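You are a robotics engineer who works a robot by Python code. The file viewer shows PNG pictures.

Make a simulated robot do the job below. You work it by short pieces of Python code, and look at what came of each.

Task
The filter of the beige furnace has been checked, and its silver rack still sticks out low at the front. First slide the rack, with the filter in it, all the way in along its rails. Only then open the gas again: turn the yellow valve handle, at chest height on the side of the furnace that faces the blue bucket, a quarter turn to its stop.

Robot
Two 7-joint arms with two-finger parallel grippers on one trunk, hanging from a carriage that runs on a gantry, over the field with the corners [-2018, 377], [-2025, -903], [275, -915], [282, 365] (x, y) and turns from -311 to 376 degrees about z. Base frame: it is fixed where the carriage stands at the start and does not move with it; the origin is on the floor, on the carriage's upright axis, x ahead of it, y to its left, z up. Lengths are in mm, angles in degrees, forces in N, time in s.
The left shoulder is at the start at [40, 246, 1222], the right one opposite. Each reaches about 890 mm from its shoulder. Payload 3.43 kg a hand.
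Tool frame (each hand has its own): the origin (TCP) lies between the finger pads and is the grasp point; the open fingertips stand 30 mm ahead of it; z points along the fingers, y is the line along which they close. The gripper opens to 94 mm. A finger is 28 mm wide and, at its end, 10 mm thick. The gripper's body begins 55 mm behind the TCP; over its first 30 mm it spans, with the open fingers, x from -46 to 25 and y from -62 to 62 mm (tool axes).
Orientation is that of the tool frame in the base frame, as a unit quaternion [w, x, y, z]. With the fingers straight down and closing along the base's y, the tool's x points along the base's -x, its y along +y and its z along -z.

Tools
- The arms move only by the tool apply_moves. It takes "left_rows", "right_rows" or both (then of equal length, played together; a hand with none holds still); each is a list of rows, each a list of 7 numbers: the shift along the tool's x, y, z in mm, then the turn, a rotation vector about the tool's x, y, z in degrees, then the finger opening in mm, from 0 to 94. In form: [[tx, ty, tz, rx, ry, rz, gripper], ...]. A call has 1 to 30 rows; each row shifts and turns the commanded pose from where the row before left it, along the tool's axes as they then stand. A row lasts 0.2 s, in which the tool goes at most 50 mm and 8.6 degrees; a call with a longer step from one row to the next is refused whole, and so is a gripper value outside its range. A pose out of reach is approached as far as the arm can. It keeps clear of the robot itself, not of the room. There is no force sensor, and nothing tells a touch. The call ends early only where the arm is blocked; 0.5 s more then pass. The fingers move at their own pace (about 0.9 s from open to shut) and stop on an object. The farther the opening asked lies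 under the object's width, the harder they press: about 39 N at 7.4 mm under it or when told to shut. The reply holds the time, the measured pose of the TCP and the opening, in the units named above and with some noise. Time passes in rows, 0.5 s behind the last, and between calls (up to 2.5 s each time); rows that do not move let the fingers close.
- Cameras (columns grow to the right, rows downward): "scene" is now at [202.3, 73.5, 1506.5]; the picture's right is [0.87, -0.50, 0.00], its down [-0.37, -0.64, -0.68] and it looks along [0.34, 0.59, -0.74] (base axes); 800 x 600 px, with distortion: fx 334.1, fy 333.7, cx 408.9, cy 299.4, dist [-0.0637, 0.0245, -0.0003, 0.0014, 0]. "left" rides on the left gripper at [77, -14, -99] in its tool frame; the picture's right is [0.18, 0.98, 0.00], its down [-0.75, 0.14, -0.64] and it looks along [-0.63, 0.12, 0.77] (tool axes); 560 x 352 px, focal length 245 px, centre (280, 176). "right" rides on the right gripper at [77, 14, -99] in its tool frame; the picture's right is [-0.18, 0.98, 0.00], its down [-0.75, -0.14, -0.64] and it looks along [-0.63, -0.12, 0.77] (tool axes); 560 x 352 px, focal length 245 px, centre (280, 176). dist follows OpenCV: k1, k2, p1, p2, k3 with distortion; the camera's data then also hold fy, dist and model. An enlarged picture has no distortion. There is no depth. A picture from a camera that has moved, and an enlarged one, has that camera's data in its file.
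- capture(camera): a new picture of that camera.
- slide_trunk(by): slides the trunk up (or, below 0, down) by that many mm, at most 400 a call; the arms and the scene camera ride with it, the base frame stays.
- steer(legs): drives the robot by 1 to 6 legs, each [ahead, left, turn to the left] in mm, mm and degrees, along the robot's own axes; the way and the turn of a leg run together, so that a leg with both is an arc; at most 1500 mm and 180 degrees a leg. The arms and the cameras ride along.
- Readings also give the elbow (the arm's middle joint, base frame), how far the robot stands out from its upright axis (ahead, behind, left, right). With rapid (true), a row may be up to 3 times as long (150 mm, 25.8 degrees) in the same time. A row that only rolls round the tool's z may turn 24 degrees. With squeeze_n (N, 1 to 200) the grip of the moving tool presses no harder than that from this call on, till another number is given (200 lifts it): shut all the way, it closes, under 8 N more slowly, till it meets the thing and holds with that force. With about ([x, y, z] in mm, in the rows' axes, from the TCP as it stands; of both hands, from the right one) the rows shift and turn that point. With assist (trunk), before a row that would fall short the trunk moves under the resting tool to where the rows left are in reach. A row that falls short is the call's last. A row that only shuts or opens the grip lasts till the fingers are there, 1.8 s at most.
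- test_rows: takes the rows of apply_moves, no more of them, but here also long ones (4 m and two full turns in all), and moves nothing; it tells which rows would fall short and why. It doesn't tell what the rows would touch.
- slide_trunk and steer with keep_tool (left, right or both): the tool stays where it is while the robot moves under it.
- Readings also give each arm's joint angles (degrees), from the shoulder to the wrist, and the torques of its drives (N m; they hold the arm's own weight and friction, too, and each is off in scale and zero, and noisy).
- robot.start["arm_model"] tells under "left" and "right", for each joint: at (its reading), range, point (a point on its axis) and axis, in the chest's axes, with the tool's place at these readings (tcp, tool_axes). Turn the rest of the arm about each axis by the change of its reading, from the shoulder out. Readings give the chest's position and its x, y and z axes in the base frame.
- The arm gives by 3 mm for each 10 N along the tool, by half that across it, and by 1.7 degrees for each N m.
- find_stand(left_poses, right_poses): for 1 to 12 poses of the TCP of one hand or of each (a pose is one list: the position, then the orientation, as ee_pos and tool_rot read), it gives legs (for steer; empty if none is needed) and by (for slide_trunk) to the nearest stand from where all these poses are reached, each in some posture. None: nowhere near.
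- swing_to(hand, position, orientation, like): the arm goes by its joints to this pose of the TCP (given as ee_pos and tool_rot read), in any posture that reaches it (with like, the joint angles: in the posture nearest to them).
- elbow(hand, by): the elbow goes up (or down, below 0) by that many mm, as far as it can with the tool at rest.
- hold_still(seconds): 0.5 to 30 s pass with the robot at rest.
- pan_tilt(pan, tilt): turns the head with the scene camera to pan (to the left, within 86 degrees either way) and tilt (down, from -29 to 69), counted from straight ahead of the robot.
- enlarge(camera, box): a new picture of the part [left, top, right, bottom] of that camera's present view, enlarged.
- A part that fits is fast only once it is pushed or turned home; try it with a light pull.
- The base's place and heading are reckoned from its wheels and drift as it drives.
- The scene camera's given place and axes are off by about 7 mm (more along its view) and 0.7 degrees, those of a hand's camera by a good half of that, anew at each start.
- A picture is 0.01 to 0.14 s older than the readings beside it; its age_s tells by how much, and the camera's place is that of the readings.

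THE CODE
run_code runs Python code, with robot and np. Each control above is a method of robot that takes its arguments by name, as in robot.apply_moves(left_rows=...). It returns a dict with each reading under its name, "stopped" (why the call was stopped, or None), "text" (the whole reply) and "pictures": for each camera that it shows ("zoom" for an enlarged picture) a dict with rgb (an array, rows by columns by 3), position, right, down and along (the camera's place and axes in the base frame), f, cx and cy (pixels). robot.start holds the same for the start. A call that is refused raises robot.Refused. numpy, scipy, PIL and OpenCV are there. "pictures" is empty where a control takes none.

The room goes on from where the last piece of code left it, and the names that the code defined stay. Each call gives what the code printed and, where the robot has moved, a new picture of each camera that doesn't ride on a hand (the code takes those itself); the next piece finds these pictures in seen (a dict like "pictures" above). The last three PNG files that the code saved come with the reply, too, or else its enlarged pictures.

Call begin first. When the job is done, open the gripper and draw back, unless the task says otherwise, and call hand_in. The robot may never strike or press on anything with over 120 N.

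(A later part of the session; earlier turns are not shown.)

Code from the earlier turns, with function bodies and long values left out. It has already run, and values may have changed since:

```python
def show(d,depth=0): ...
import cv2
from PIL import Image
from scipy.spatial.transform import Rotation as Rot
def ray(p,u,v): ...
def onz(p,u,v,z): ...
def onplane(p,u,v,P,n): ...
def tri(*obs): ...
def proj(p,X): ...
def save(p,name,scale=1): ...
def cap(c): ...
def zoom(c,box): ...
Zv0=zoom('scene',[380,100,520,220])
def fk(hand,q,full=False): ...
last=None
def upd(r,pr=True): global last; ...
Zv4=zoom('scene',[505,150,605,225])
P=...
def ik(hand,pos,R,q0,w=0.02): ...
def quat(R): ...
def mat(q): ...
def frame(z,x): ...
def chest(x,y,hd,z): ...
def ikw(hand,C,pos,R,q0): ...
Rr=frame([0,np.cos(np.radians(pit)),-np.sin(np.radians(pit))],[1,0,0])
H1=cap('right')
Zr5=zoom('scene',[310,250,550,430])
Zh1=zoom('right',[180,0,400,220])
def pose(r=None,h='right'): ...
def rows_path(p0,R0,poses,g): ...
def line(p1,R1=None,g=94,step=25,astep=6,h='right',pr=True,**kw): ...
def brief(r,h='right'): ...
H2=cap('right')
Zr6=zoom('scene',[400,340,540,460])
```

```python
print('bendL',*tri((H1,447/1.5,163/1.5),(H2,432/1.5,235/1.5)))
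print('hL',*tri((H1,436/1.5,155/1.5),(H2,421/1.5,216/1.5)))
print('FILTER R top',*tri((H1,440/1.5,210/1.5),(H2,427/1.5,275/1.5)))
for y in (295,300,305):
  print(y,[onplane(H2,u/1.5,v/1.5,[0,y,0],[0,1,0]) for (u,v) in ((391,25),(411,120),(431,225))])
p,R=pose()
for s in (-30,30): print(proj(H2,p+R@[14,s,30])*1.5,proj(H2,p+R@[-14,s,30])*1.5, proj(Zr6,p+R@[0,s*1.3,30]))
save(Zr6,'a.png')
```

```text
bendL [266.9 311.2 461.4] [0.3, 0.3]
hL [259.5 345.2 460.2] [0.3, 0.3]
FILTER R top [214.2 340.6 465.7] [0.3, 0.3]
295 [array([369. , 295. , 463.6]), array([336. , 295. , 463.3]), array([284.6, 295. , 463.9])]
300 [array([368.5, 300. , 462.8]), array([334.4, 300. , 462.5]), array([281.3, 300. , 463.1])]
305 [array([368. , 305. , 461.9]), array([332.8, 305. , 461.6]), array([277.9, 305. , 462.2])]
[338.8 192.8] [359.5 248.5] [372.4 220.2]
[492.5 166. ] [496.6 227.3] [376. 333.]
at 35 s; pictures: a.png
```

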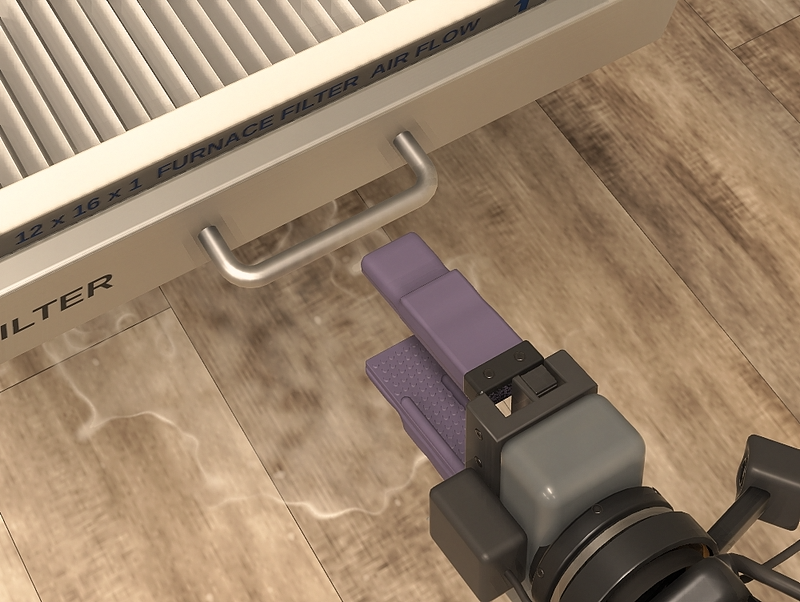

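```python
r=line([311,294,464.5],Rr,g=40,step=10)
H3=cap('right');save(H3,'a.png',1.5)
Zr7=zoom('scene',[400,340,540,460]);save(Zr7,'b.png')
```

```text
37.0 stop: None pos [310.4, 294.1, 465.0] rot [-0.61, 0.793, -0.001, 0.0] w 39.9 
   q [-21.4, 21.7, -6.8, 110.1, 10.2, -14.0, -71.3] tq [3.39, 3.72, 2.47, 8.21, 0.56, 0.79, -0.14]
at 37 s; pictures: scene, a.png, b.png
```

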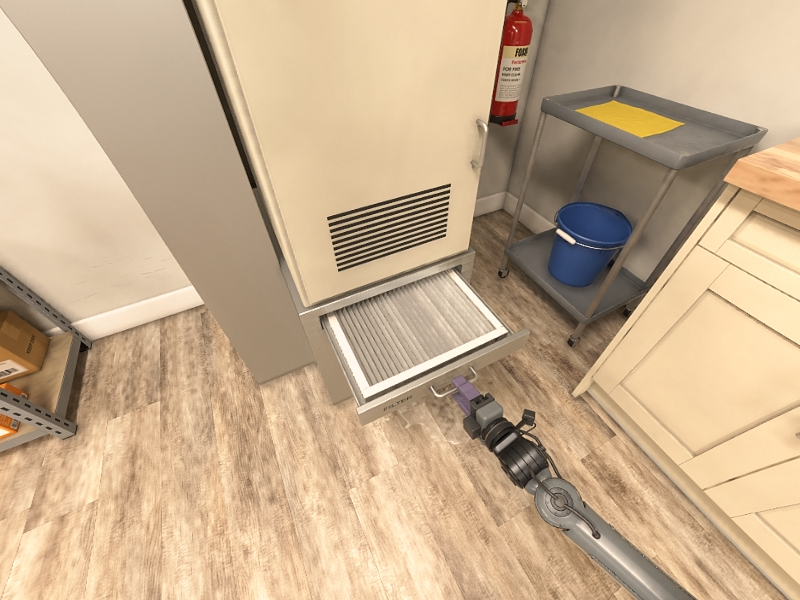

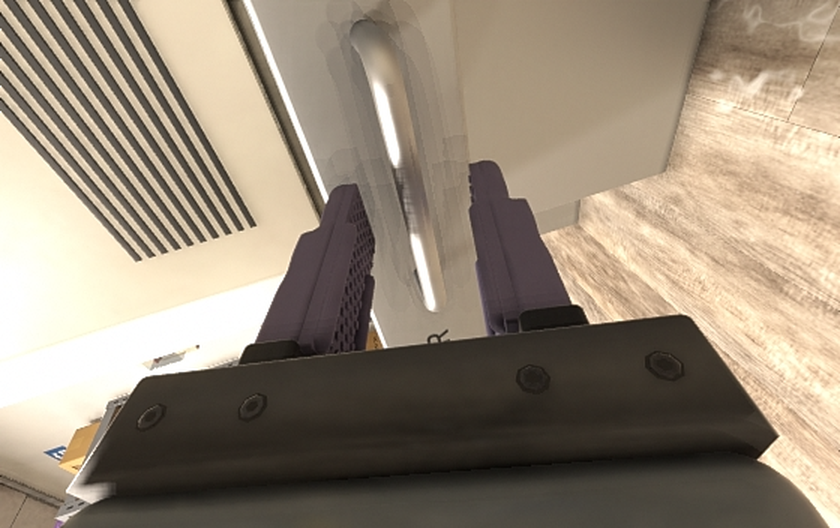

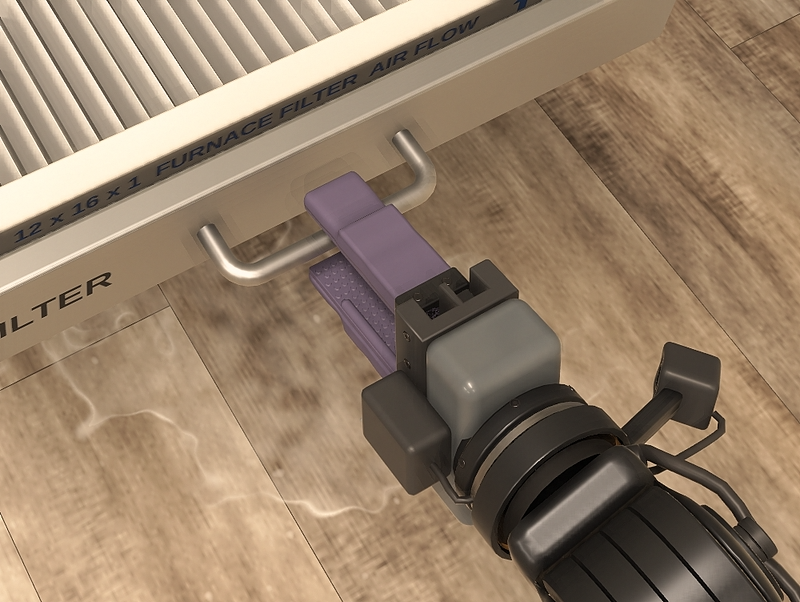

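```python
r=line([311,298,465.5],Rr,g=40,step=10)
r=upd(robot.apply_moves(right_rows=[[0,0,0,0,0,0,0]],squeeze_n=35),False);brief(r)
def jac(r,h='right'):
    q=np.array(r[h+'_joint angles']);Rc=np.array(r['chest axes']).T
    t,R=fk(h,q);J=np.zeros((6,7))
    for i in range(7):
        d=np.zeros(7);d[i]=0.01;t2,R2=fk(h,q+d)
        J[:3,i]=Rc@(t2-t)/1000/np.radians(.01);J[3:,i]=Rc@Rot.from_matrix(R2@R.T).as_rotvec()/np.radians(.01)
    return J
def force(r,r0,h='right'):
    dt=np.array(r[h+'_joint torques'])-np.array(r0[h+'_joint torques'])
    return np.linalg.lstsq(jac(r,h).T,dt,rcond=None)[0]
def shift(d,n,g,h='right',**kw):
    p,R=pose(h=h);v=R.T@np.array(d,float)/n
    r=upd(robot.apply_moves(**{h+'_rows':[[float(v[0]),float(v[1]),float(v[2]),0,0,0,g]]*n},**kw),False);brief(r,h);return r
rg0=r;log=[r]
for i in range(2):
    r=shift([0,40,0],4,0);log.append(r);print(force(r,log[-2]))
Zr8=zoom('scene',[310,250,550,430]);save(Zr8,'b.png')
```

```text
37.6 stop: None pos [311.3, 297.9, 465.7] rot [-0.606, 0.796, 0.001, 0.001] w 39.9 
   q [-20.8, 21.8, -6.8, 109.9, 9.8, -15.0, -71.3] tq [3.56, 3.14, 2.49, 7.72, 0.7, 0.9, -0.11]
39.1 stop: None pos [311.3, 297.7, 465.7] rot [-0.606, 0.796, 0.001, 0.001] w 9.8 
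   q [-20.8, 21.8, -6.8, 109.9, 9.8, -15.0, -71.3] tq [3.84, 3.63, 2.18, 7.93, 0.6, 0.79, -0.07]
40.3 stop: None pos [312.9, 338.2, 465.9] rot [-0.606, 0.796, 0.001, 0.001] w 9.8 
   q [-13.8, 21.2, -7.8, 104.6, 8.3, -16.2, -70.7] tq [6.41, 4.25, 2.23, 8.2, 0.16, 0.81, 0.1]
[ 1.1  7.3  0.6 -0.7  0.3  0.9]
41.5 stop: None pos [312.1, 377.9, 465.7] rot [-0.606, 0.796, 0.001, 0.001] w 9.8 
   q [-6.8, 20.5, -8.9, 98.5, 6.8, -16.7, -70.3] tq [9.37, 3.58, 2.21, 8.1, 0.47, 0.95, -0.12]
[-2.8  9.3 -2.1  0.2 -0.5 -1. ]
at 42 s; pictures: scene, b.png
```

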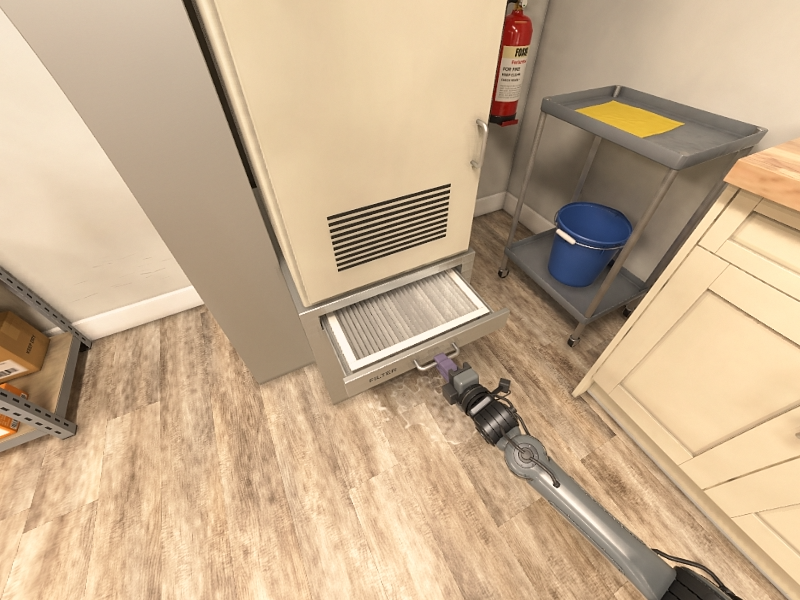

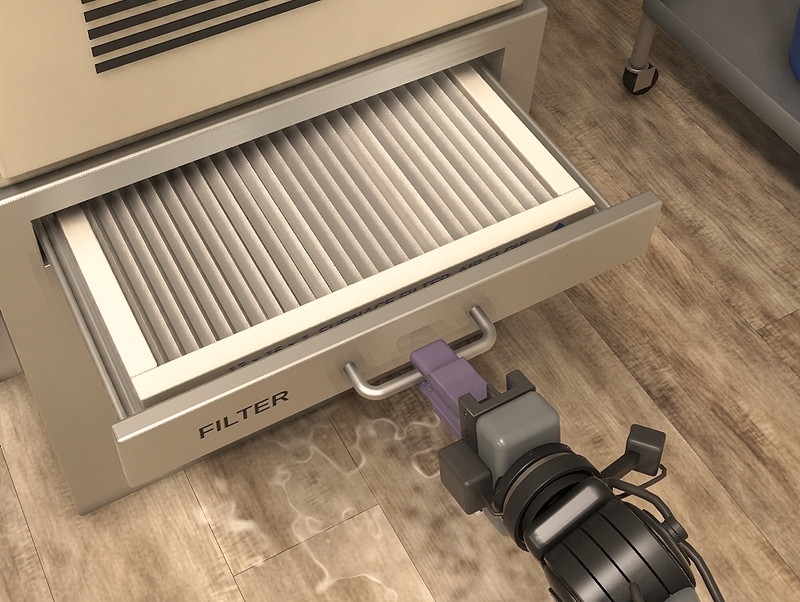

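```python
for i in range(4):
    r=shift([0,40,0],4,0);log.append(r);F=force(r,log[-2]);print(F)
    if r['stopped'] or np.linalg.norm(F[:3])>30: break
Zr9=zoom('scene',[290,230,500,388]);save(Zr9,'b.png')
H4=cap('right');save(H4,'a.png',1.5)
```

```text
42.7 stop: None pos [312.4, 417.9, 465.7] rot [-0.605, 0.796, 0.0, 0.002] w 9.8 
   q [0.2, 19.5, -10.0, 91.6, 5.5, -16.6, -70.0] tq [12.38, 2.7, 1.32, 9.27, 0.39, 1.23, -0.2]
[-3.6  6.4  1.  -0.2 -0.4 -0.6]
43.9 stop: None pos [312.6, 456.5, 466.0] rot [-0.606, 0.796, 0.001, 0.001] w 9.8 
   q [7.2, 18.4, -11.1, 83.8, 4.2, -15.5, -69.9] tq [14.63, 2.66, 2.19, 9.69, 0.39, 1.42, -0.11]
[ 0.8  5.3  0.6 -0.2  0.3  0.2]
45.1 stop: None pos [312.2, 496.5, 464.7] rot [-0.606, 0.796, 0.001, 0.001] w 9.8 
   q [14.4, 17.1, -12.3, 75.0, 3.2, -13.7, -69.9] tq [17.51, 1.95, 1.06, 9.76, 0.2, 1.49, -0.11]
[-2.  10.2 -1.8 -0.2 -0.4 -0.1]
46.4 stop: None pos [313.2, 535.8, 465.7] rot [-0.605, 0.796, 0.001, 0.001] w 9.8 
   q [22.1, 15.4, -13.4, 64.7, 2.2, -10.9, -70.0] tq [19.31, 0.61, 1.21, 9.76, 0.01, 1.52, -0.11]
[-1.3  7.6 -1.8 -0.   0.2 -0.3]
at 46 s; pictures: scene, b.png, a.png
```

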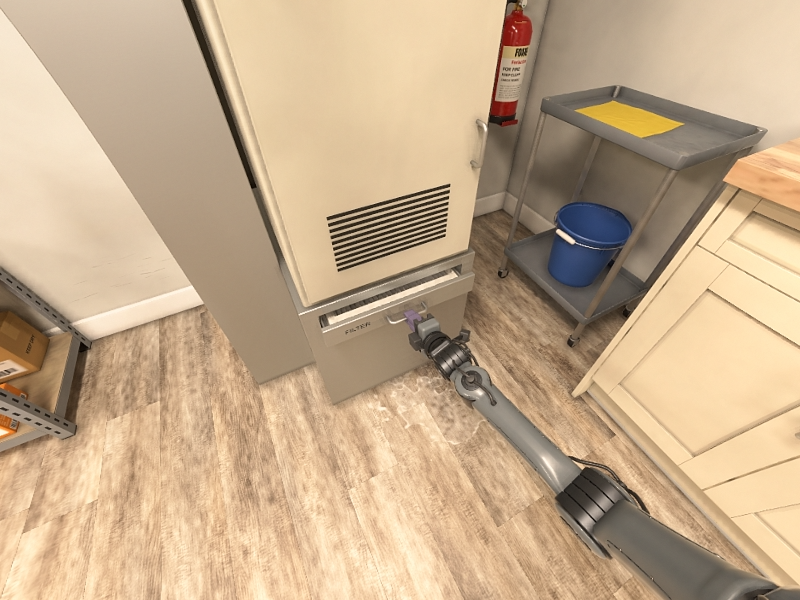

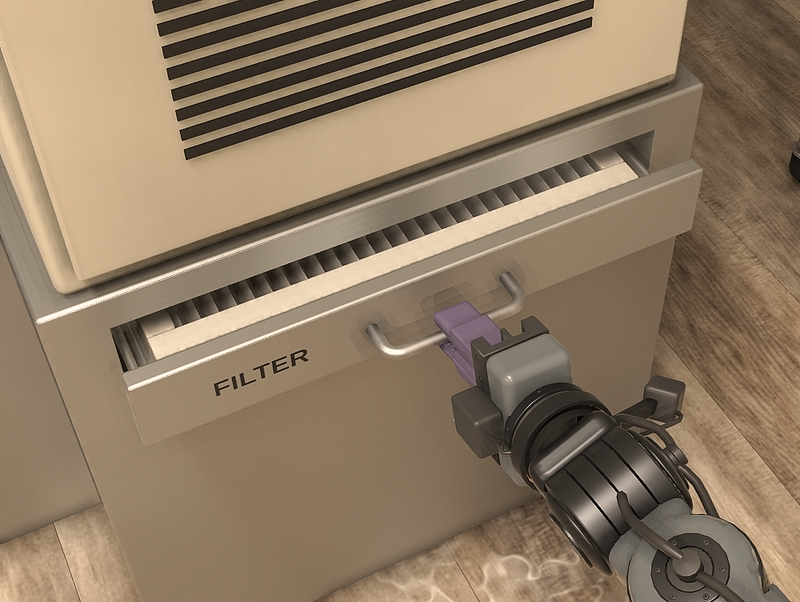

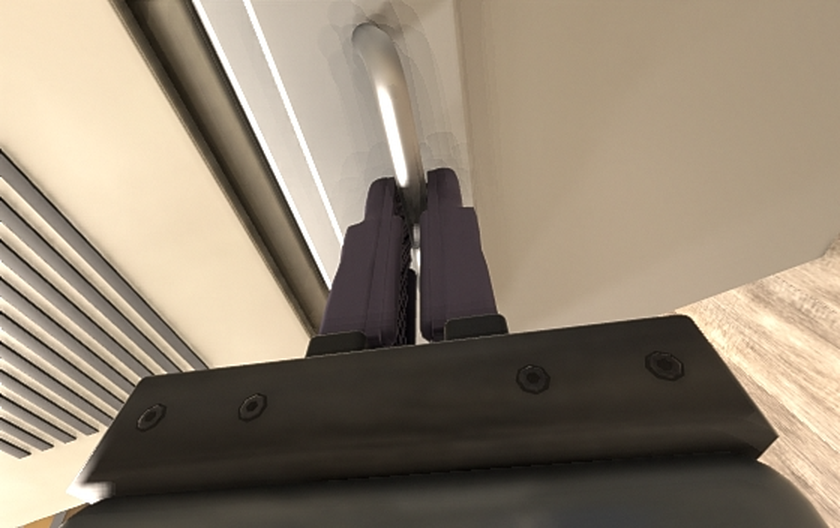

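```python
print(onz(Zr9,123,375,500),onz(Zr9,690,160,500),onz(Zr9,110,328,492),onz(Zr9,654,130,492))
r=shift([0,24,0],3,0);rb=r;print(force(r,log[-1]))
for i in range(8):
    r=shift([0,4,0],1,0);F=force(r,rb);print(F)
    if r['stopped'] or F[1]>25: break
Zr10=zoom('scene',[290,230,500,388]);save(Zr10,'b.png')
H5=cap('right');save(H5,'a.png',1.5)
```

```text
[ 80.  575.7 500. ] [526.4 576.  500. ] [ 84.6 625.1 492. ] [526.6 624.3 492. ]
47.4 stop: None pos [313.4, 560.0, 465.9] rot [-0.606, 0.796, 0.001, 0.001] w 9.8 
   q [27.3, 14.3, -14.2, 57.1, 1.7, -8.5, -70.2] tq [21.15, -0.06, 0.31, 10.01, 0.32, 1.51, -0.19]
[-2.1  6.7 -1.4  0.  -0.6 -0.6]
48.0 stop: None pos [312.9, 562.9, 465.3] rot [-0.606, 0.796, 0.001, 0.001] w 9.8 
   q [28.1, 14.1, -14.3, 55.8, 1.6, -8.0, -70.2] tq [20.31, 0.16, 0.79, 10.2, 0.14, 1.35, -0.13]
[ 0.6 -5.2  2.4 -0.4  0.3  0.2]
48.6 stop: None pos [311.8, 567.4, 465.1] rot [-0.605, 0.796, 0.001, 0.001] w 9.8 
   q [29.1, 13.8, -14.4, 54.3, 1.6, -7.5, -70.2] tq [20.78, 0.52, 1.09, 9.86, 0.16, 1.37, -0.14]
[ 1.6 -1.8  1.  -0.3  0.4  0.4]
49.2 stop: None pos [313.1, 571.3, 466.7] rot [-0.605, 0.797, 0.001, 0.001] w 9.8 
   q [30.0, 13.6, -14.5, 53.1, 1.5, -7.2, -70.3] tq [22.11, -0.13, 1.11, 10.41, 0.22, 1.55, -0.12]
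[ 0.6  1.2  1.  -0.3  0.4  0.1]
49.8 stop: None pos [313.6, 575.1, 466.0] rot [-0.605, 0.797, 0.001, 0.001] w 9.8 
   q [31.1, 13.4, -14.6, 51.3, 1.4, -6.6, -70.3] tq [22.67, -0.15, 0.95, 10.71, 0.35, 1.63, -0.12]
[ 0.3  1.9  1.4 -0.2  0.3  0. ]
50.3 stop: None pos [312.9, 577.9, 465.7] rot [-0.605, 0.797, 0.001, 0.001] w 9.9 
   q [31.9, 13.2, -14.8, 50.1, 1.3, -6.2, -70.4] tq [21.46, 0.08, 0.83, 9.14, 0.52, 1.4, -0.2]
[ 0.8  6.7 -3.7  0.3  0.1 -0.1]
50.7 stop: None pos [312.9, 577.9, 465.7] rot [-0.605, 0.797, 0.0, 0.002] w 9.9 
   q [32.6, 13.0, -14.9, 49.2, 1.3, -5.8, -70.4] tq [23.08, 0.35, 1.45, 9.36, 0.36, 1.06, -0.17]
[ 1.9 11.1 -2.8 -0.5  0.4  0.1]
51.4 stop: None pos [312.9, 578.0, 465.7] rot [-0.605, 0.797, 0.0, 0.002] w 9.9 
   q [32.8, 13.0, -14.9, 48.9, 1.3, -5.8, -70.4] tq [23.9, 0.85, 1.01, 7.85, 0.18, 0.97, -0.15]
[  3.9  25.1 -10.1  -0.1   0.3   0.8]
at 51 s; pictures: scene, b.png, a.png
```

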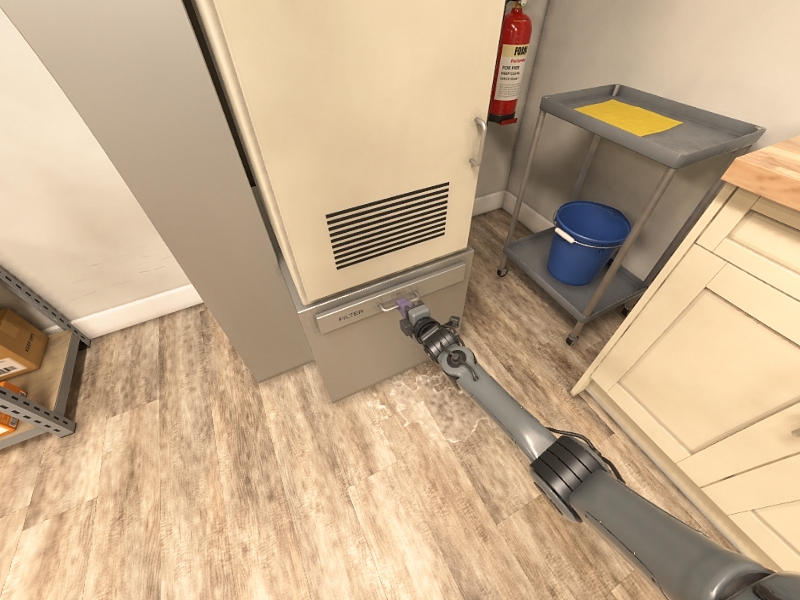

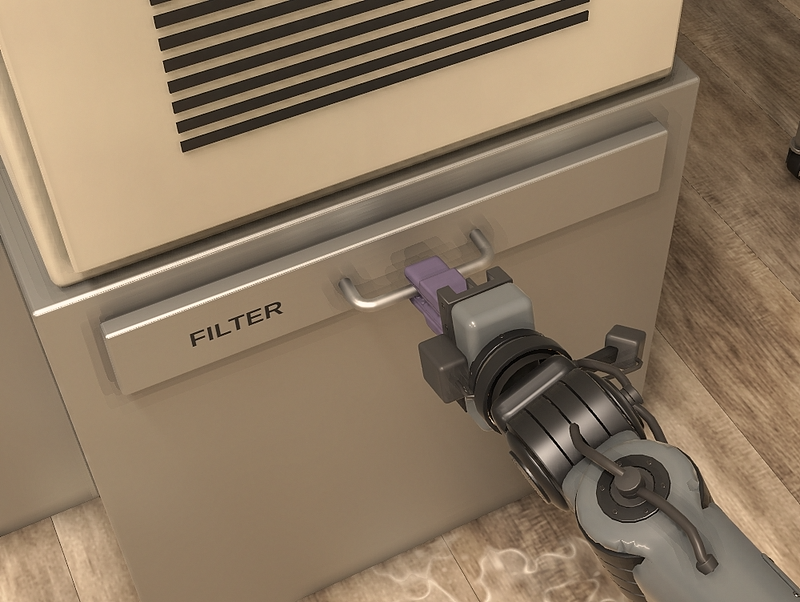

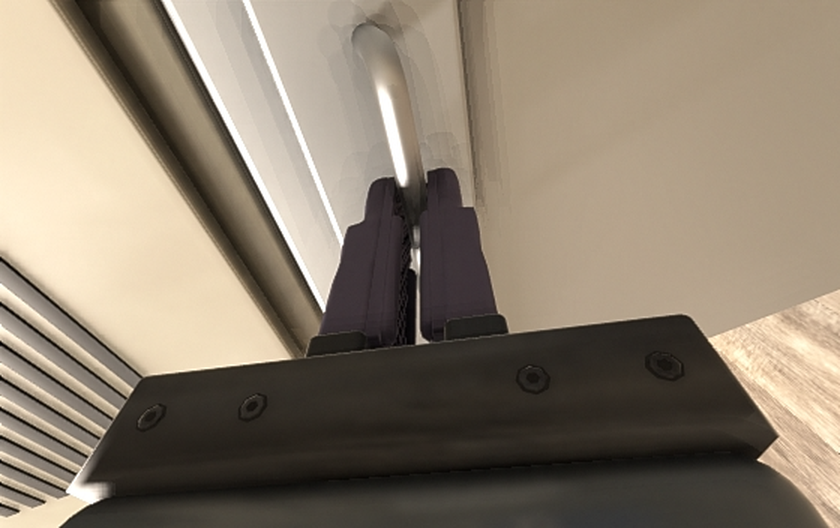

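```python
r=shift([0,-5,0],1,0)
r=upd(robot.apply_moves(right_rows=[[0,0,0,0,0,0,40]]),False);brief(r)
r=shift([0,-50,8],4,40)
r=shift([0,-200,20],6,40)
Zr11=zoom('scene',[290,290,370,350]);save(Zr11,'a.png')
Zr12=zoom('scene',[410,240,490,300]);save(Zr12,'b.png')
```

```text
51.8 stop: None pos [312.9, 578.0, 465.7] rot [-0.605, 0.797, 0.0, 0.002] w 9.9 
   q [32.2, 13.1, -14.9, 49.8, 1.4, -6.2, -70.3] tq [23.75, -0.34, 0.56, 8.35, 0.11, 1.28, -0.13]
53.5 stop: None pos [311.9, 585.1, 466.1] rot [-0.605, 0.796, 0.001, 0.0] w 39.5 
   q [32.9, 12.9, -15.0, 48.5, 1.3, -5.5, -70.3] tq [19.41, 2.26, 1.44, 7.9, 0.73, 0.92, -0.1]
54.9 stop: None pos [311.3, 533.9, 474.2] rot [-0.606, 0.796, 0.0, 0.001] w 39.5 
   q [21.2, 15.3, -12.0, 67.0, 1.5, -12.5, -70.9] tq [16.8, 2.76, 2.2, 7.99, 0.59, 0.9, -0.11]
56.8 stop: None pos [312.8, 334.2, 494.4] rot [-0.606, 0.795, 0.0, 0.001] w 39.5 
   q [-14.9, 22.6, -6.9, 109.8, 7.8, -20.4, -70.0] tq [5.77, 3.42, 2.29, 8.18, 0.55, 0.89, -0.12]
at 57 s; pictures: scene, a.png, b.png
```

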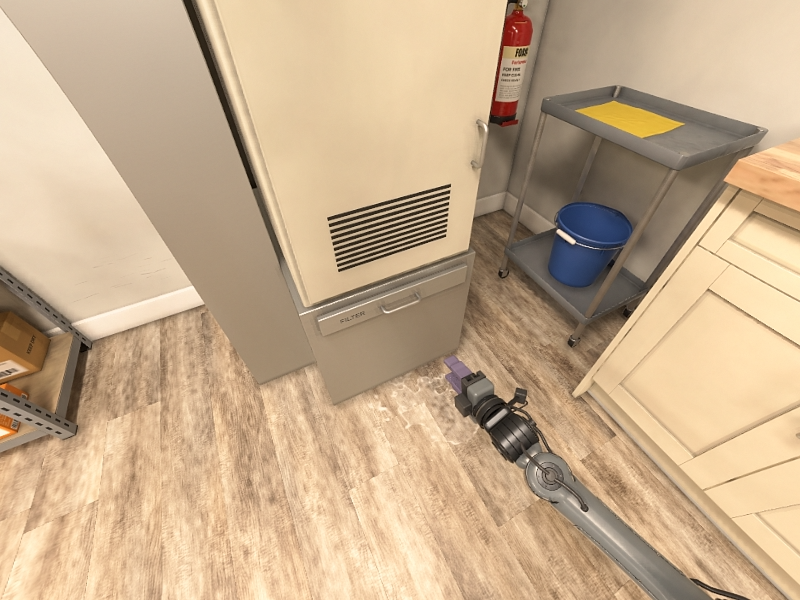

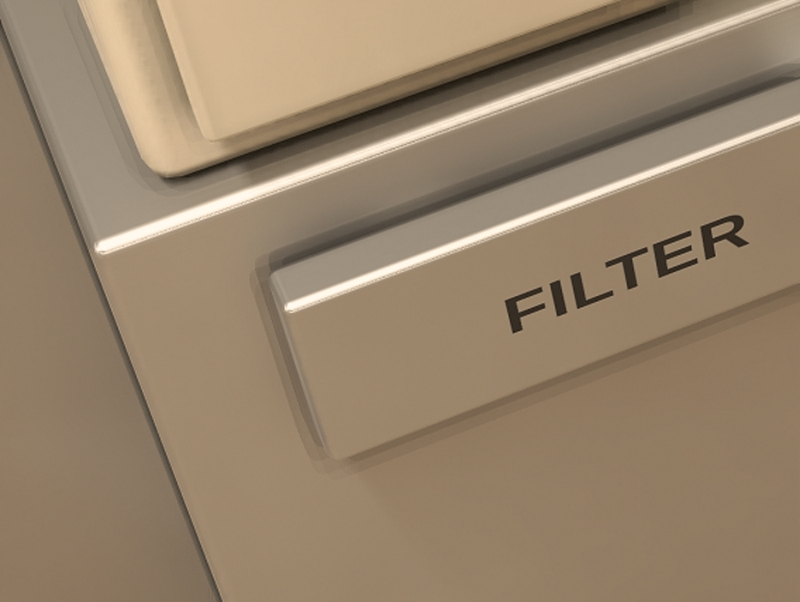

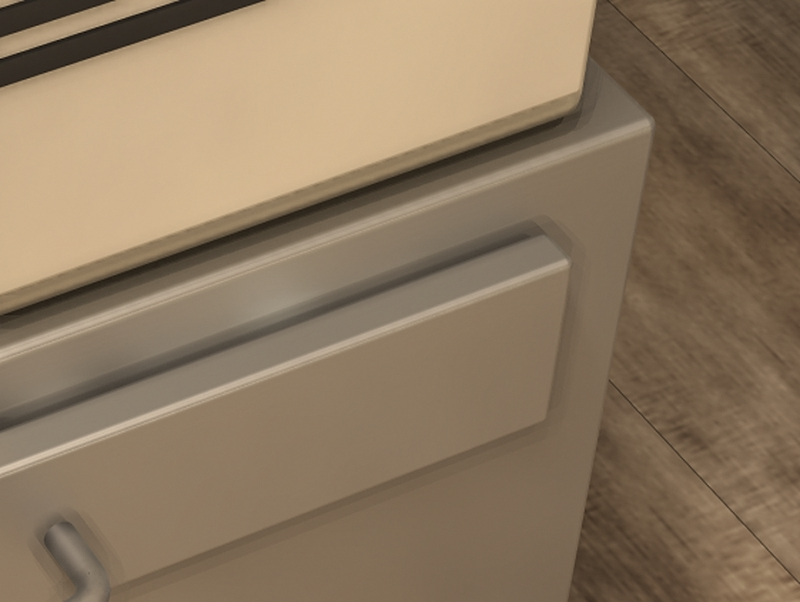

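```python
Zr13=zoom('scene',[290,230,500,388])
def tm(A,B,box):
    l,t,rr,b=box;T=A['rgb'][t:b,l:rr]
    m=cv2.matchTemplate(B['rgb'],T,cv2.TM_CCOEFF_NORMED);_,v,_,loc=cv2.minMaxLoc(m);return np.array(loc)-[l,t],round(v,2)
print('label',tm(Zr10,Zr13,(180,295,290,355)),'housing corner',tm(Zr10,Zr13,(20,270,90,330)),'grille',tm(Zr10,Zr13,(160,100,260,170)))
print(onz(Zr11,271,272,500),onz(Zr11,288,309,500),onz(Zr11,98,250,525),onz(Zr12,540,230,500),onz(Zr12,653,124,525))
r=shift([0,-120,60],4,40)
r=upd(robot.slide_trunk(by=400),False)
r=upd(robot.slide_trunk(by=130),False)
r=upd(robot.steer(legs=[[0,-230,0]]))
r=robot.pan_tilt(pan=-22,tilt=35)
```

```text
label (array([6, 8]), 0.97) housing corner (array([5, 9]), 0.98) grille (array([5, 9]), 0.98)
[ 79.7 618.9 500. ] [ 80.  605.1 500. ] [ 42.1 623.5 525. ] [528.3 620.6 500. ] [565.5 622.3 525. ]
58.1 stop: None pos [311.9, 213.7, 554.5] rot [-0.606, 0.795, 0.0, 0.001] w 39.5 
   q [-38.7, 25.2, 0.0, 133.7, 11.2, -22.4, -70.8] tq [-0.36, 3.17, 1.79, 8.31, 0.62, 0.83, -0.12]
time: 67.8
left_ee_pos: [-270.1, 125.0, 1590.5]
left_tool_rot: [0.0, 0.711, -0.703, 0.0]
left_width: 94.2
left_joint angles: [154.3, -5.9, 121.3, 77.1, -82.1, 115.0, 43.4]
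left_joint torques: [15.55, -6.26, -5.99, -7.08, 0.04, 0.14, 0.22]
left_elbow: [0.1, 5.8, 1702.9]
right_ee_pos: [545.1, 213.2, 1084.2]
right_tool_rot: [-0.605, 0.796, 0.0, 0.002]
right_width: 39.5
right_joint angles: [-38.7, 25.0, 0.0, 133.8, 11.1, -22.5, -70.9]
right_joint torques: [-0.17, 2.79, 2.35, 8.3, 0.56, 0.81, -0.11]
right_elbow: [628.5, -320.0, 1144.0]
trunk travel left (down, up): [-557.0, 224.0]
robot x, y, heading: [241.0, -196.4, 90.8]
stands out: [445.0, 201.0, 567.0, 462.0]
chest position: [239.9, -195.5, 1404.9]
chest axes: [[-0.0115, 0.9999, 0.0], [-0.9999, -0.0115, -0.0002], [-0.0002, 0.0, 1.0]]
head pan, tilt: [-28.0, 48.0]
at 69 s; pictures: scene, 077_zoom.png
```

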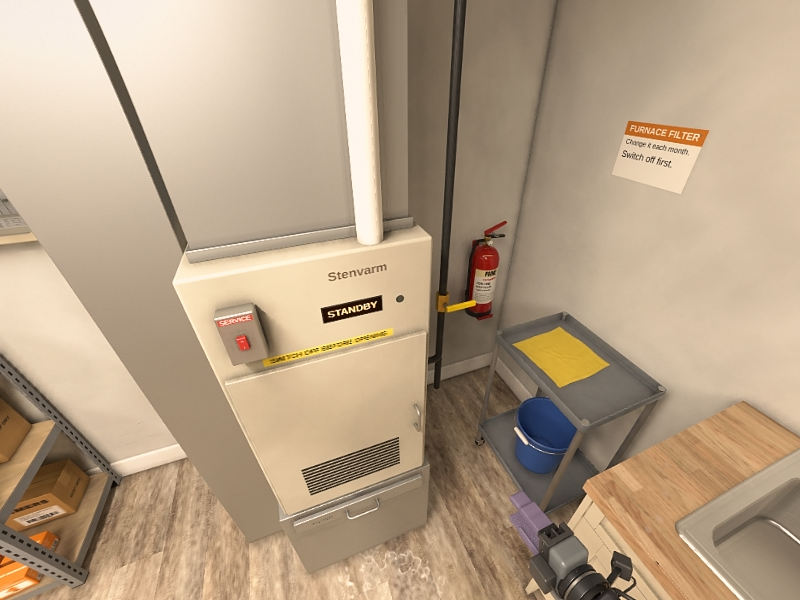

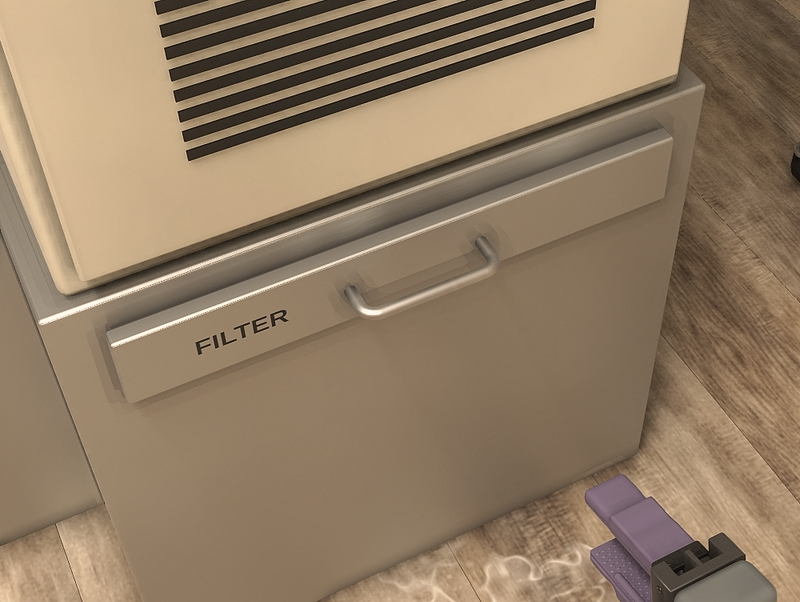

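```python
S6=seen['scene']
Zv6=zoom('scene',[410,268,500,336]);save(Zv6,'a.png')
R0v=frame([0,1,0],[1,0,0])
r=line([700,380,1130],R0v,g=40,step=30)
H6=cap('right');save(H6,'b.png',1.5)
```

```text
71.6 stop: None pos [698.3, 382.9, 1128.3] rot [0.707, -0.707, -0.001, 0.002] w 39.5 
   q [-10.6, 36.9, 7.3, 101.7, -0.4, -3.4, -52.5] tq [8.12, 9.48, 5.22, 7.24, 1.36, 0.6, -0.16]
at 72 s; pictures: scene, a.png, b.png
```

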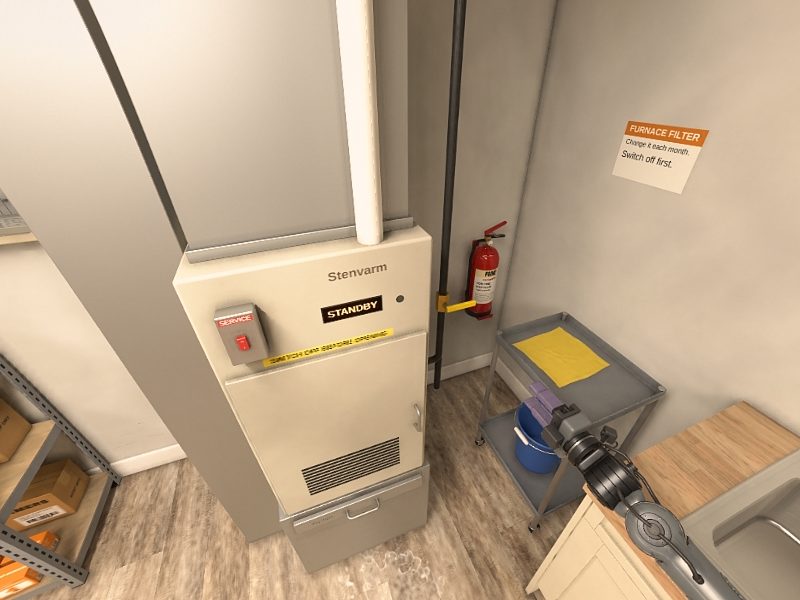

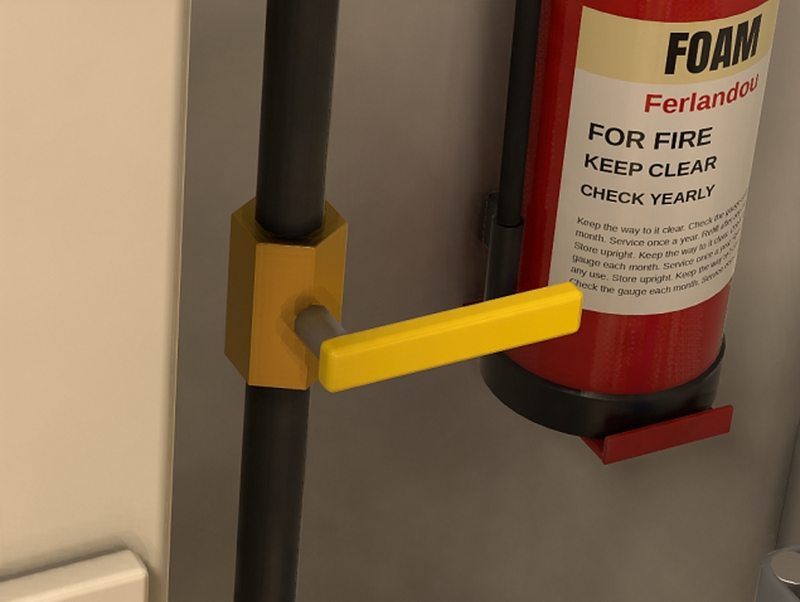

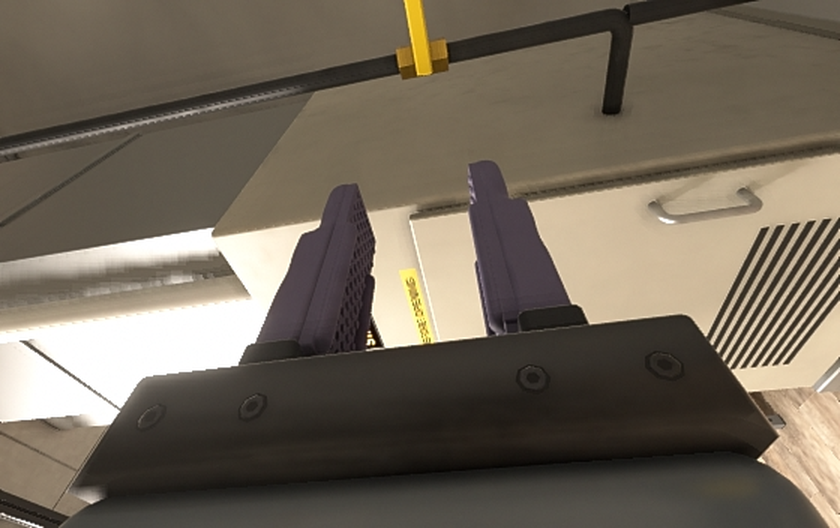

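```python
print('root',*tri((Zv6,327,372),(H6,425/1.5,75/1.5)))
print('root',*tri((Zv6,327,372),(Zv4,305,350),(Zv0,315,329)))
print('tip',*tri((Zv6,581,310),(Zv4,526,327),(Zv0,468,291)))
print('furnace corner', *tri((S6,432,237),(H6,214/1.5,234/1.5)))
r=upd(robot.steer(legs=[[200,0,0]]))
H7=cap('right');save(H7,'b.png',1.5)
Zh7=zoom('right',[200,0,360,130]);save(Zh7,'a.png')
```

```text
root [ 667.4  743.7 1124.9] [4.8, 4.8]
root [ 663.7  748.4 1120.1] [3.2, 1.5, 2.0]
tip [ 761.8  747.9 1119.5] [2.3, 0.8, 1.7]
furnace corner [ 562.9  651.5 1410.3] [1.9, 1.9]
time: 73.5
left_ee_pos: [-271.6, 325.3, 1591.7]
left_tool_rot: [0.0, 0.711, -0.703, 0.0]
left_width: 94.2
left_joint angles: [154.3, -5.9, 121.3, 77.1, -82.1, 115.0, 43.4]
left_joint torques: [15.55, -5.85, -5.85, -7.11, -0.03, 0.14, 0.18]
left_elbow: [-1.9, 203.6, 1701.5]
right_ee_pos: [695.3, 582.2, 1130.3]
right_tool_rot: [0.707, -0.707, -0.001, 0.002]
right_width: 39.5
right_joint angles: [-10.6, 36.9, 7.3, 101.7, -0.4, -3.5, -52.5]
right_joint torques: [8.35, 10.03, 5.59, 7.18, 1.24, 0.67, -0.16]
right_elbow: [691.0, 32.6, 1136.1]
trunk travel left (down, up): [-557.0, 224.0]
robot x, y, heading: [236.8, 6.5, 90.5]
stands out: [604.0, 94.0, 567.0, 568.0]
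chest position: [237.5, 4.7, 1404.2]
chest axes: [[-0.0129, 0.9999, 0.0001], [-0.9999, -0.0129, 0.0], [0.0, -0.0001, 1.0]]
head pan, tilt: [-22.1, 34.9]
at 73 s; pictures: scene, b.png, a.png
```

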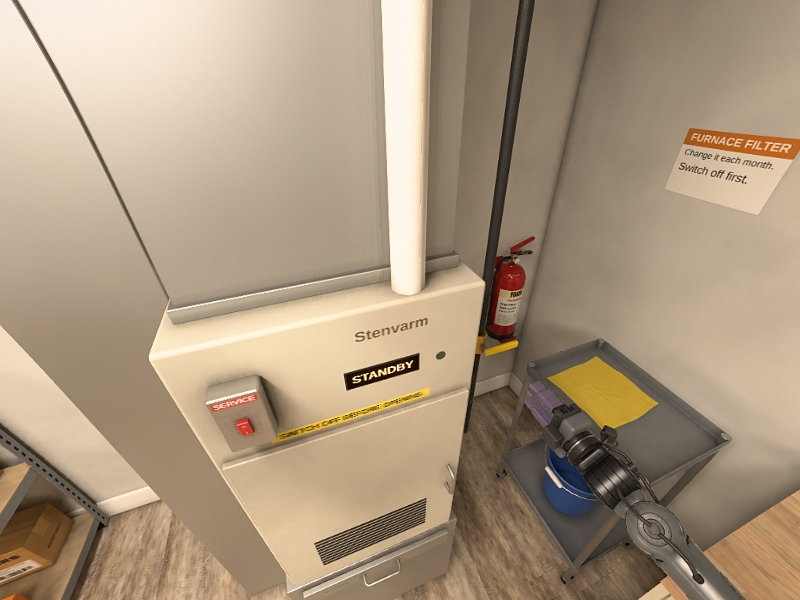

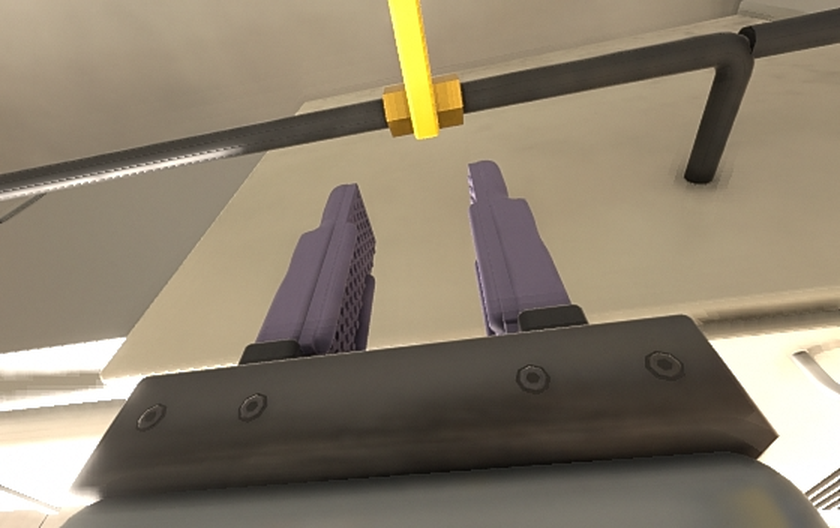

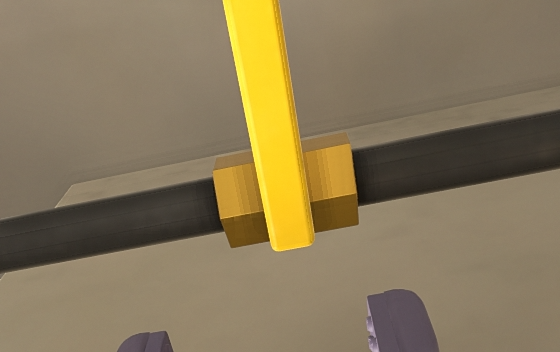

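```python
r=line([745,620,1215],R0v,g=40,step=25)
H8=cap('right');Zh8=zoom('right',[250,10,450,210]);save(Zh8,'a.png',1.6)
r=line([745,620,1035],R0v,g=40,step=30)
H9=cap('right');Zh9=zoom('right',[100,30,300,230]);save(Zh9,'b.png',1.6)
r=line([745,660,1120],R0v,g=40,step=25)
H10=cap('right');Zh10=zoom('right',[180,30,380,230]);save(Zh10,'c.png',1.6)
```

```text
74.9 stop: None pos [743.8, 621.5, 1214.8] rot [0.708, -0.707, -0.002, 0.002] w 39.5 
   q [-2.0, 45.2, 11.0, 99.0, -9.3, -7.7, -43.3] tq [9.8, 11.84, 6.18, 6.44, 1.65, 0.57, -0.17]
77.2 stop: None pos [746.4, 618.7, 1034.5] rot [0.709, -0.706, 0.0, -0.002] w 39.5 
   q [0.8, 35.2, 0.4, 75.2, 0.0, 13.7, -54.9] tq [9.76, 11.31, 4.86, 6.88, 1.04, 0.77, -0.12]
78.4 stop: None pos [744.9, 661.4, 1120.5] rot [-0.706, 0.709, -0.002, 0.0] w 39.5 
   q [7.0, 39.0, 0.6, 81.0, -4.4, 2.7, -51.4] tq [11.64, 11.87, 5.64, 6.92, 1.36, 0.71, -0.11]
at 78 s; pictures: scene, a.png, b.png, c.png
```

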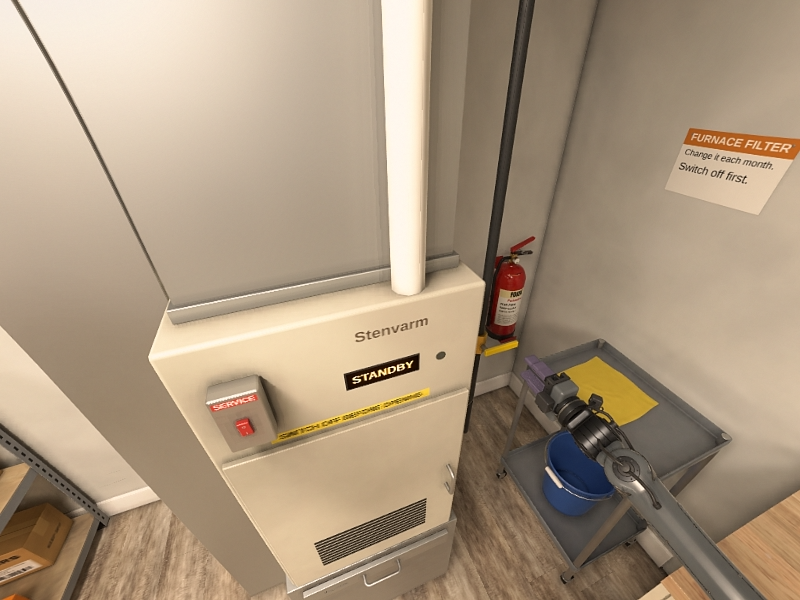

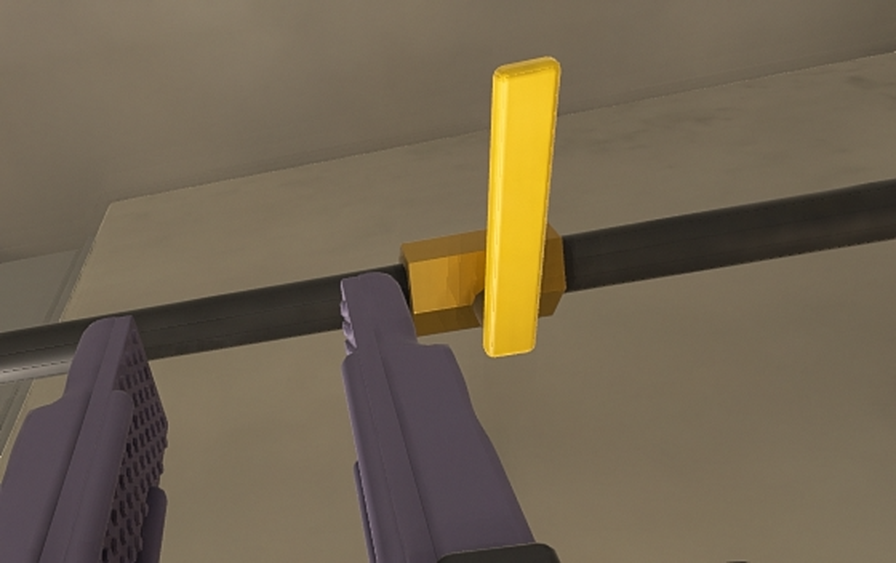

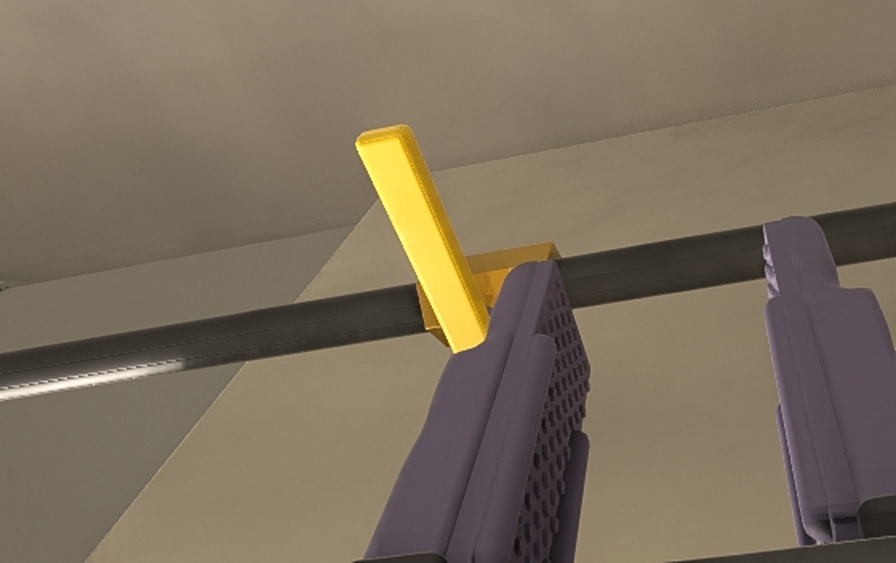

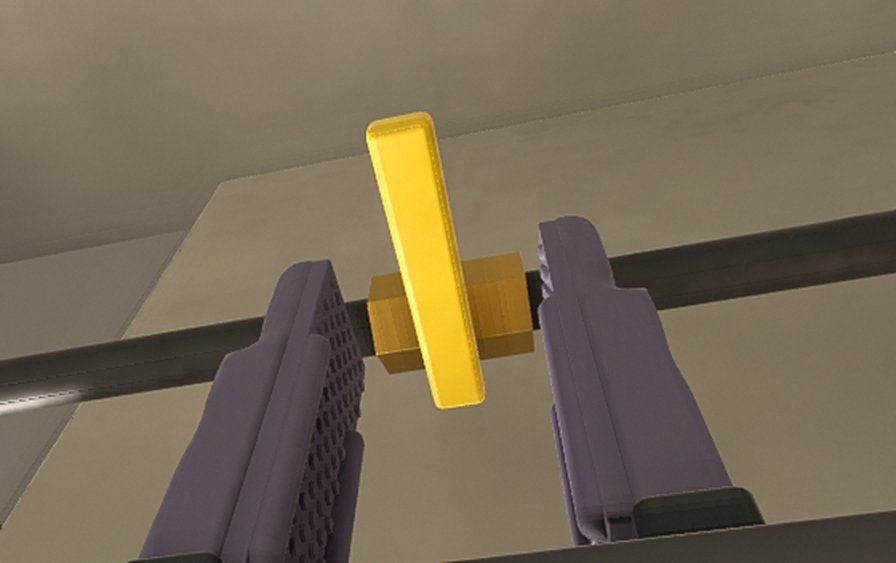

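```python
s=1.6
print('tip front',*tri((Zh8,528/s,71/s),(Zh9,381/s,140/s),(Zh10,400/s,130/s)))
print('root front',*tri((Zh8,511/s,354/s),(Zh9,469/s,349/s),(Zh10,460/s,406/s),(Zh7,293,248)))
print('body top, +x front edge',*tri((Zh8,408/s,260/s),(Zh10,368/s,302/s),(Zh7,213,170)))
print('body top, -x front edge',*tri((Zh8,415/s,312/s),(Zh10,376/s,355/s),(Zh7,220,219)))
print('body bot, +x front edge',*tri((Zh8,562/s,237/s),(Zh10,526/s,277/s),(Zh7,351,147)))
print('body bot, -x front edge',*tri((Zh8,566/s,289/s),(Zh10,531/s,331/s),(Zh7,357,197)))
print('body top, +x side edge',*tri((Zh8,401/s,244/s),(Zh10,372/s,277/s),(Zh7,218,156)))
print('body bot, +x side edge',*tri((Zh8,548/s,222/s),(Zh10,520/s,253/s),(Zh7,347,132),(Zh9,552/s,242/s)))
```

```text
tip front [ 765.4  751.9 1127.2] [0.5, 0.5, 1.0]
root front [ 675.2  747.2 1128.3] [2.7, 8.2, 3.3, 2.6]
body top, +x front edge [ 695.8  788.7 1158.1] [1.0, 1.5, 0.5]
body top, -x front edge [ 679.   776.8 1158.2] [0.6, 1.0, 0.4]
body bot, +x front edge [ 694.3  788.8 1098.4] [0.7, 1.0, 0.4]
body bot, -x front edge [ 677.4  777.9 1099. ] [0.6, 0.5, 0.1]
body top, +x side edge [ 696.   806.9 1157.7] [0.9, 1.1, 1.2]
body bot, +x side edge [ 695.4  806.4 1098.4] [1.1, 1.0, 1.0, 1.3]
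at 78 s; pictures: none, as the robot has not moved
```

```python
print('root front',*tri((Zh8,511/s,354/s),(Zh10,460/s,406/s),(Zh7,293,248)))
for Z,(u,v) in ((Zh8,(511/s,354/s)),(Zh10,(460/s,406/s)),(Zh7,(293,248))): print(onplane(Z,u,v,[0,752,0],[0,1,0]))
# pipe centre line
for Z,(u,v) in ((Zh8,(600/s,258/s)),(Zh10,(650/s,276/s)),(Zh7,(370,174)),(Zh9,(600/s,276/s))): print('pipe',onplane(Z,u,v,[0,797.5,0],[0,1,0]))
def overlay(Z,pts,name,sc=1.6):
    im=cv2.resize(Z['rgb'],None,fx=sc,fy=sc,interpolation=cv2.INTER_CUBIC).copy()
    for X in pts:
        u,v=proj(Z,X)*sc;cv2.circle(im,(int(u),int(v)),3,(255,0,0),-1)
    Image.fromarray(im).save(name)
ax=np.array([678.5,752,1128.2])
pts=[ax+[0,d,0] for d in (0,10,20,27)]+[ax+[dx,0,dz] for dx in(-9,88) for dz in (-9,9)]
overlay(Zh8,pts,'a.png')
Zv11=zoom('scene',[465,320,535,372]);overlay(Zv11,pts,'b.png',1)
```

```text
root front [ 671.6  747.8 1127.9] [0.5, 0.9, 0.6]
[ 668.9  752.  1127.2]
[ 667.4  752.  1127.9]
[ 670.6  752.  1128.2]
pipe [ 678.8  797.5 1079.1]
pipe [ 679.9  797.5 1050.8]
pipe [ 679.7  797.5 1091.3]
pipe [ 680.9  797.5 1078.8]
at 78 s; pictures: a.png, b.png
```

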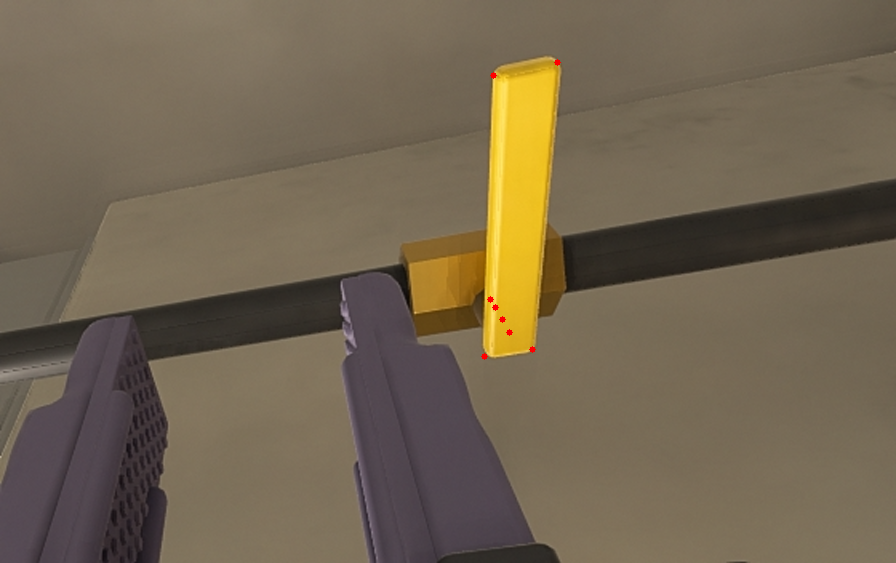

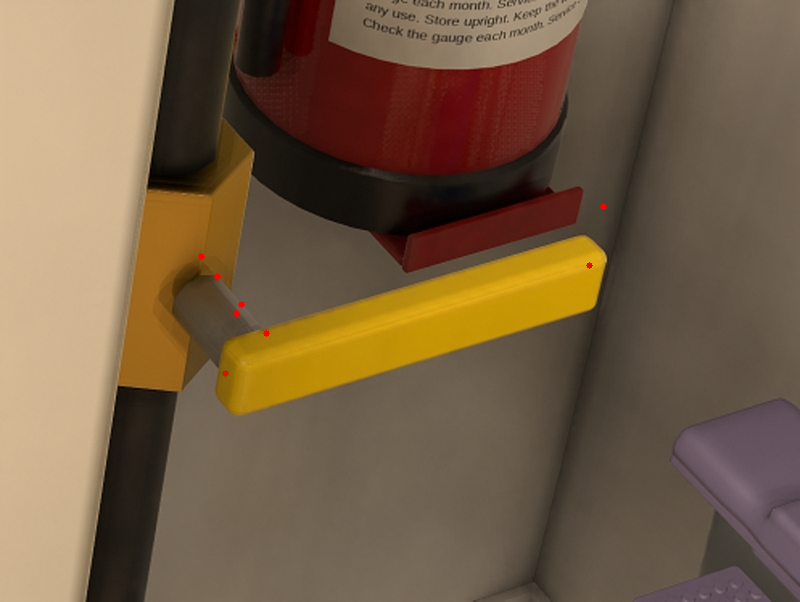

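```python
r=line([737,690,1128],R0v,g=44,step=15)
r=line([737,738,1128],R0v,g=44,step=10)
H11=cap('right');Zh11=zoom('right',[180,60,380,260]);save(Zh11,'a.png',1.6)
Zv12=zoom('scene',[465,320,555,388]);save(Zv12,'b.png')
p,R=pose()
for sg in (1,-1):
    ps=[]
    for a in np.arange(6,97,6)*sg:
        Ra=Rot.from_rotvec([0,-np.radians(a),0]).as_matrix();c=np.array([679,p[1],1128])
        ps.append((c+Ra@(p-c),Ra@R))
    print(sg,ps[-1][0],robot.test_rows(right_rows=rows_path(p,R,ps,44))['text'])
```

```text
79.4 stop: None pos [738.5, 690.5, 1127.4] rot [0.709, -0.705, 0.001, -0.001] w 43.6 
   q [13.0, 37.7, -2.3, 76.7, -4.7, 2.6, -52.9] tq [12.98, 10.64, 5.34, 7.62, 1.2, 0.66, -0.13]
80.7 stop: None pos [736.6, 738.3, 1127.9] rot [-0.705, 0.709, 0.001, -0.003] w 43.6 
   q [24.2, 35.5, -7.2, 64.7, -6.8, 5.2, -55.0] tq [15.94, 10.27, 4.32, 7.52, 1.11, 0.67, -0.13]
1 [ 673.1  738.3 1185.3] every row is in reach
-1 [ 672.9  738.3 1070.7] every row is in reach
at 81 s; pictures: scene, a.png, b.png
```

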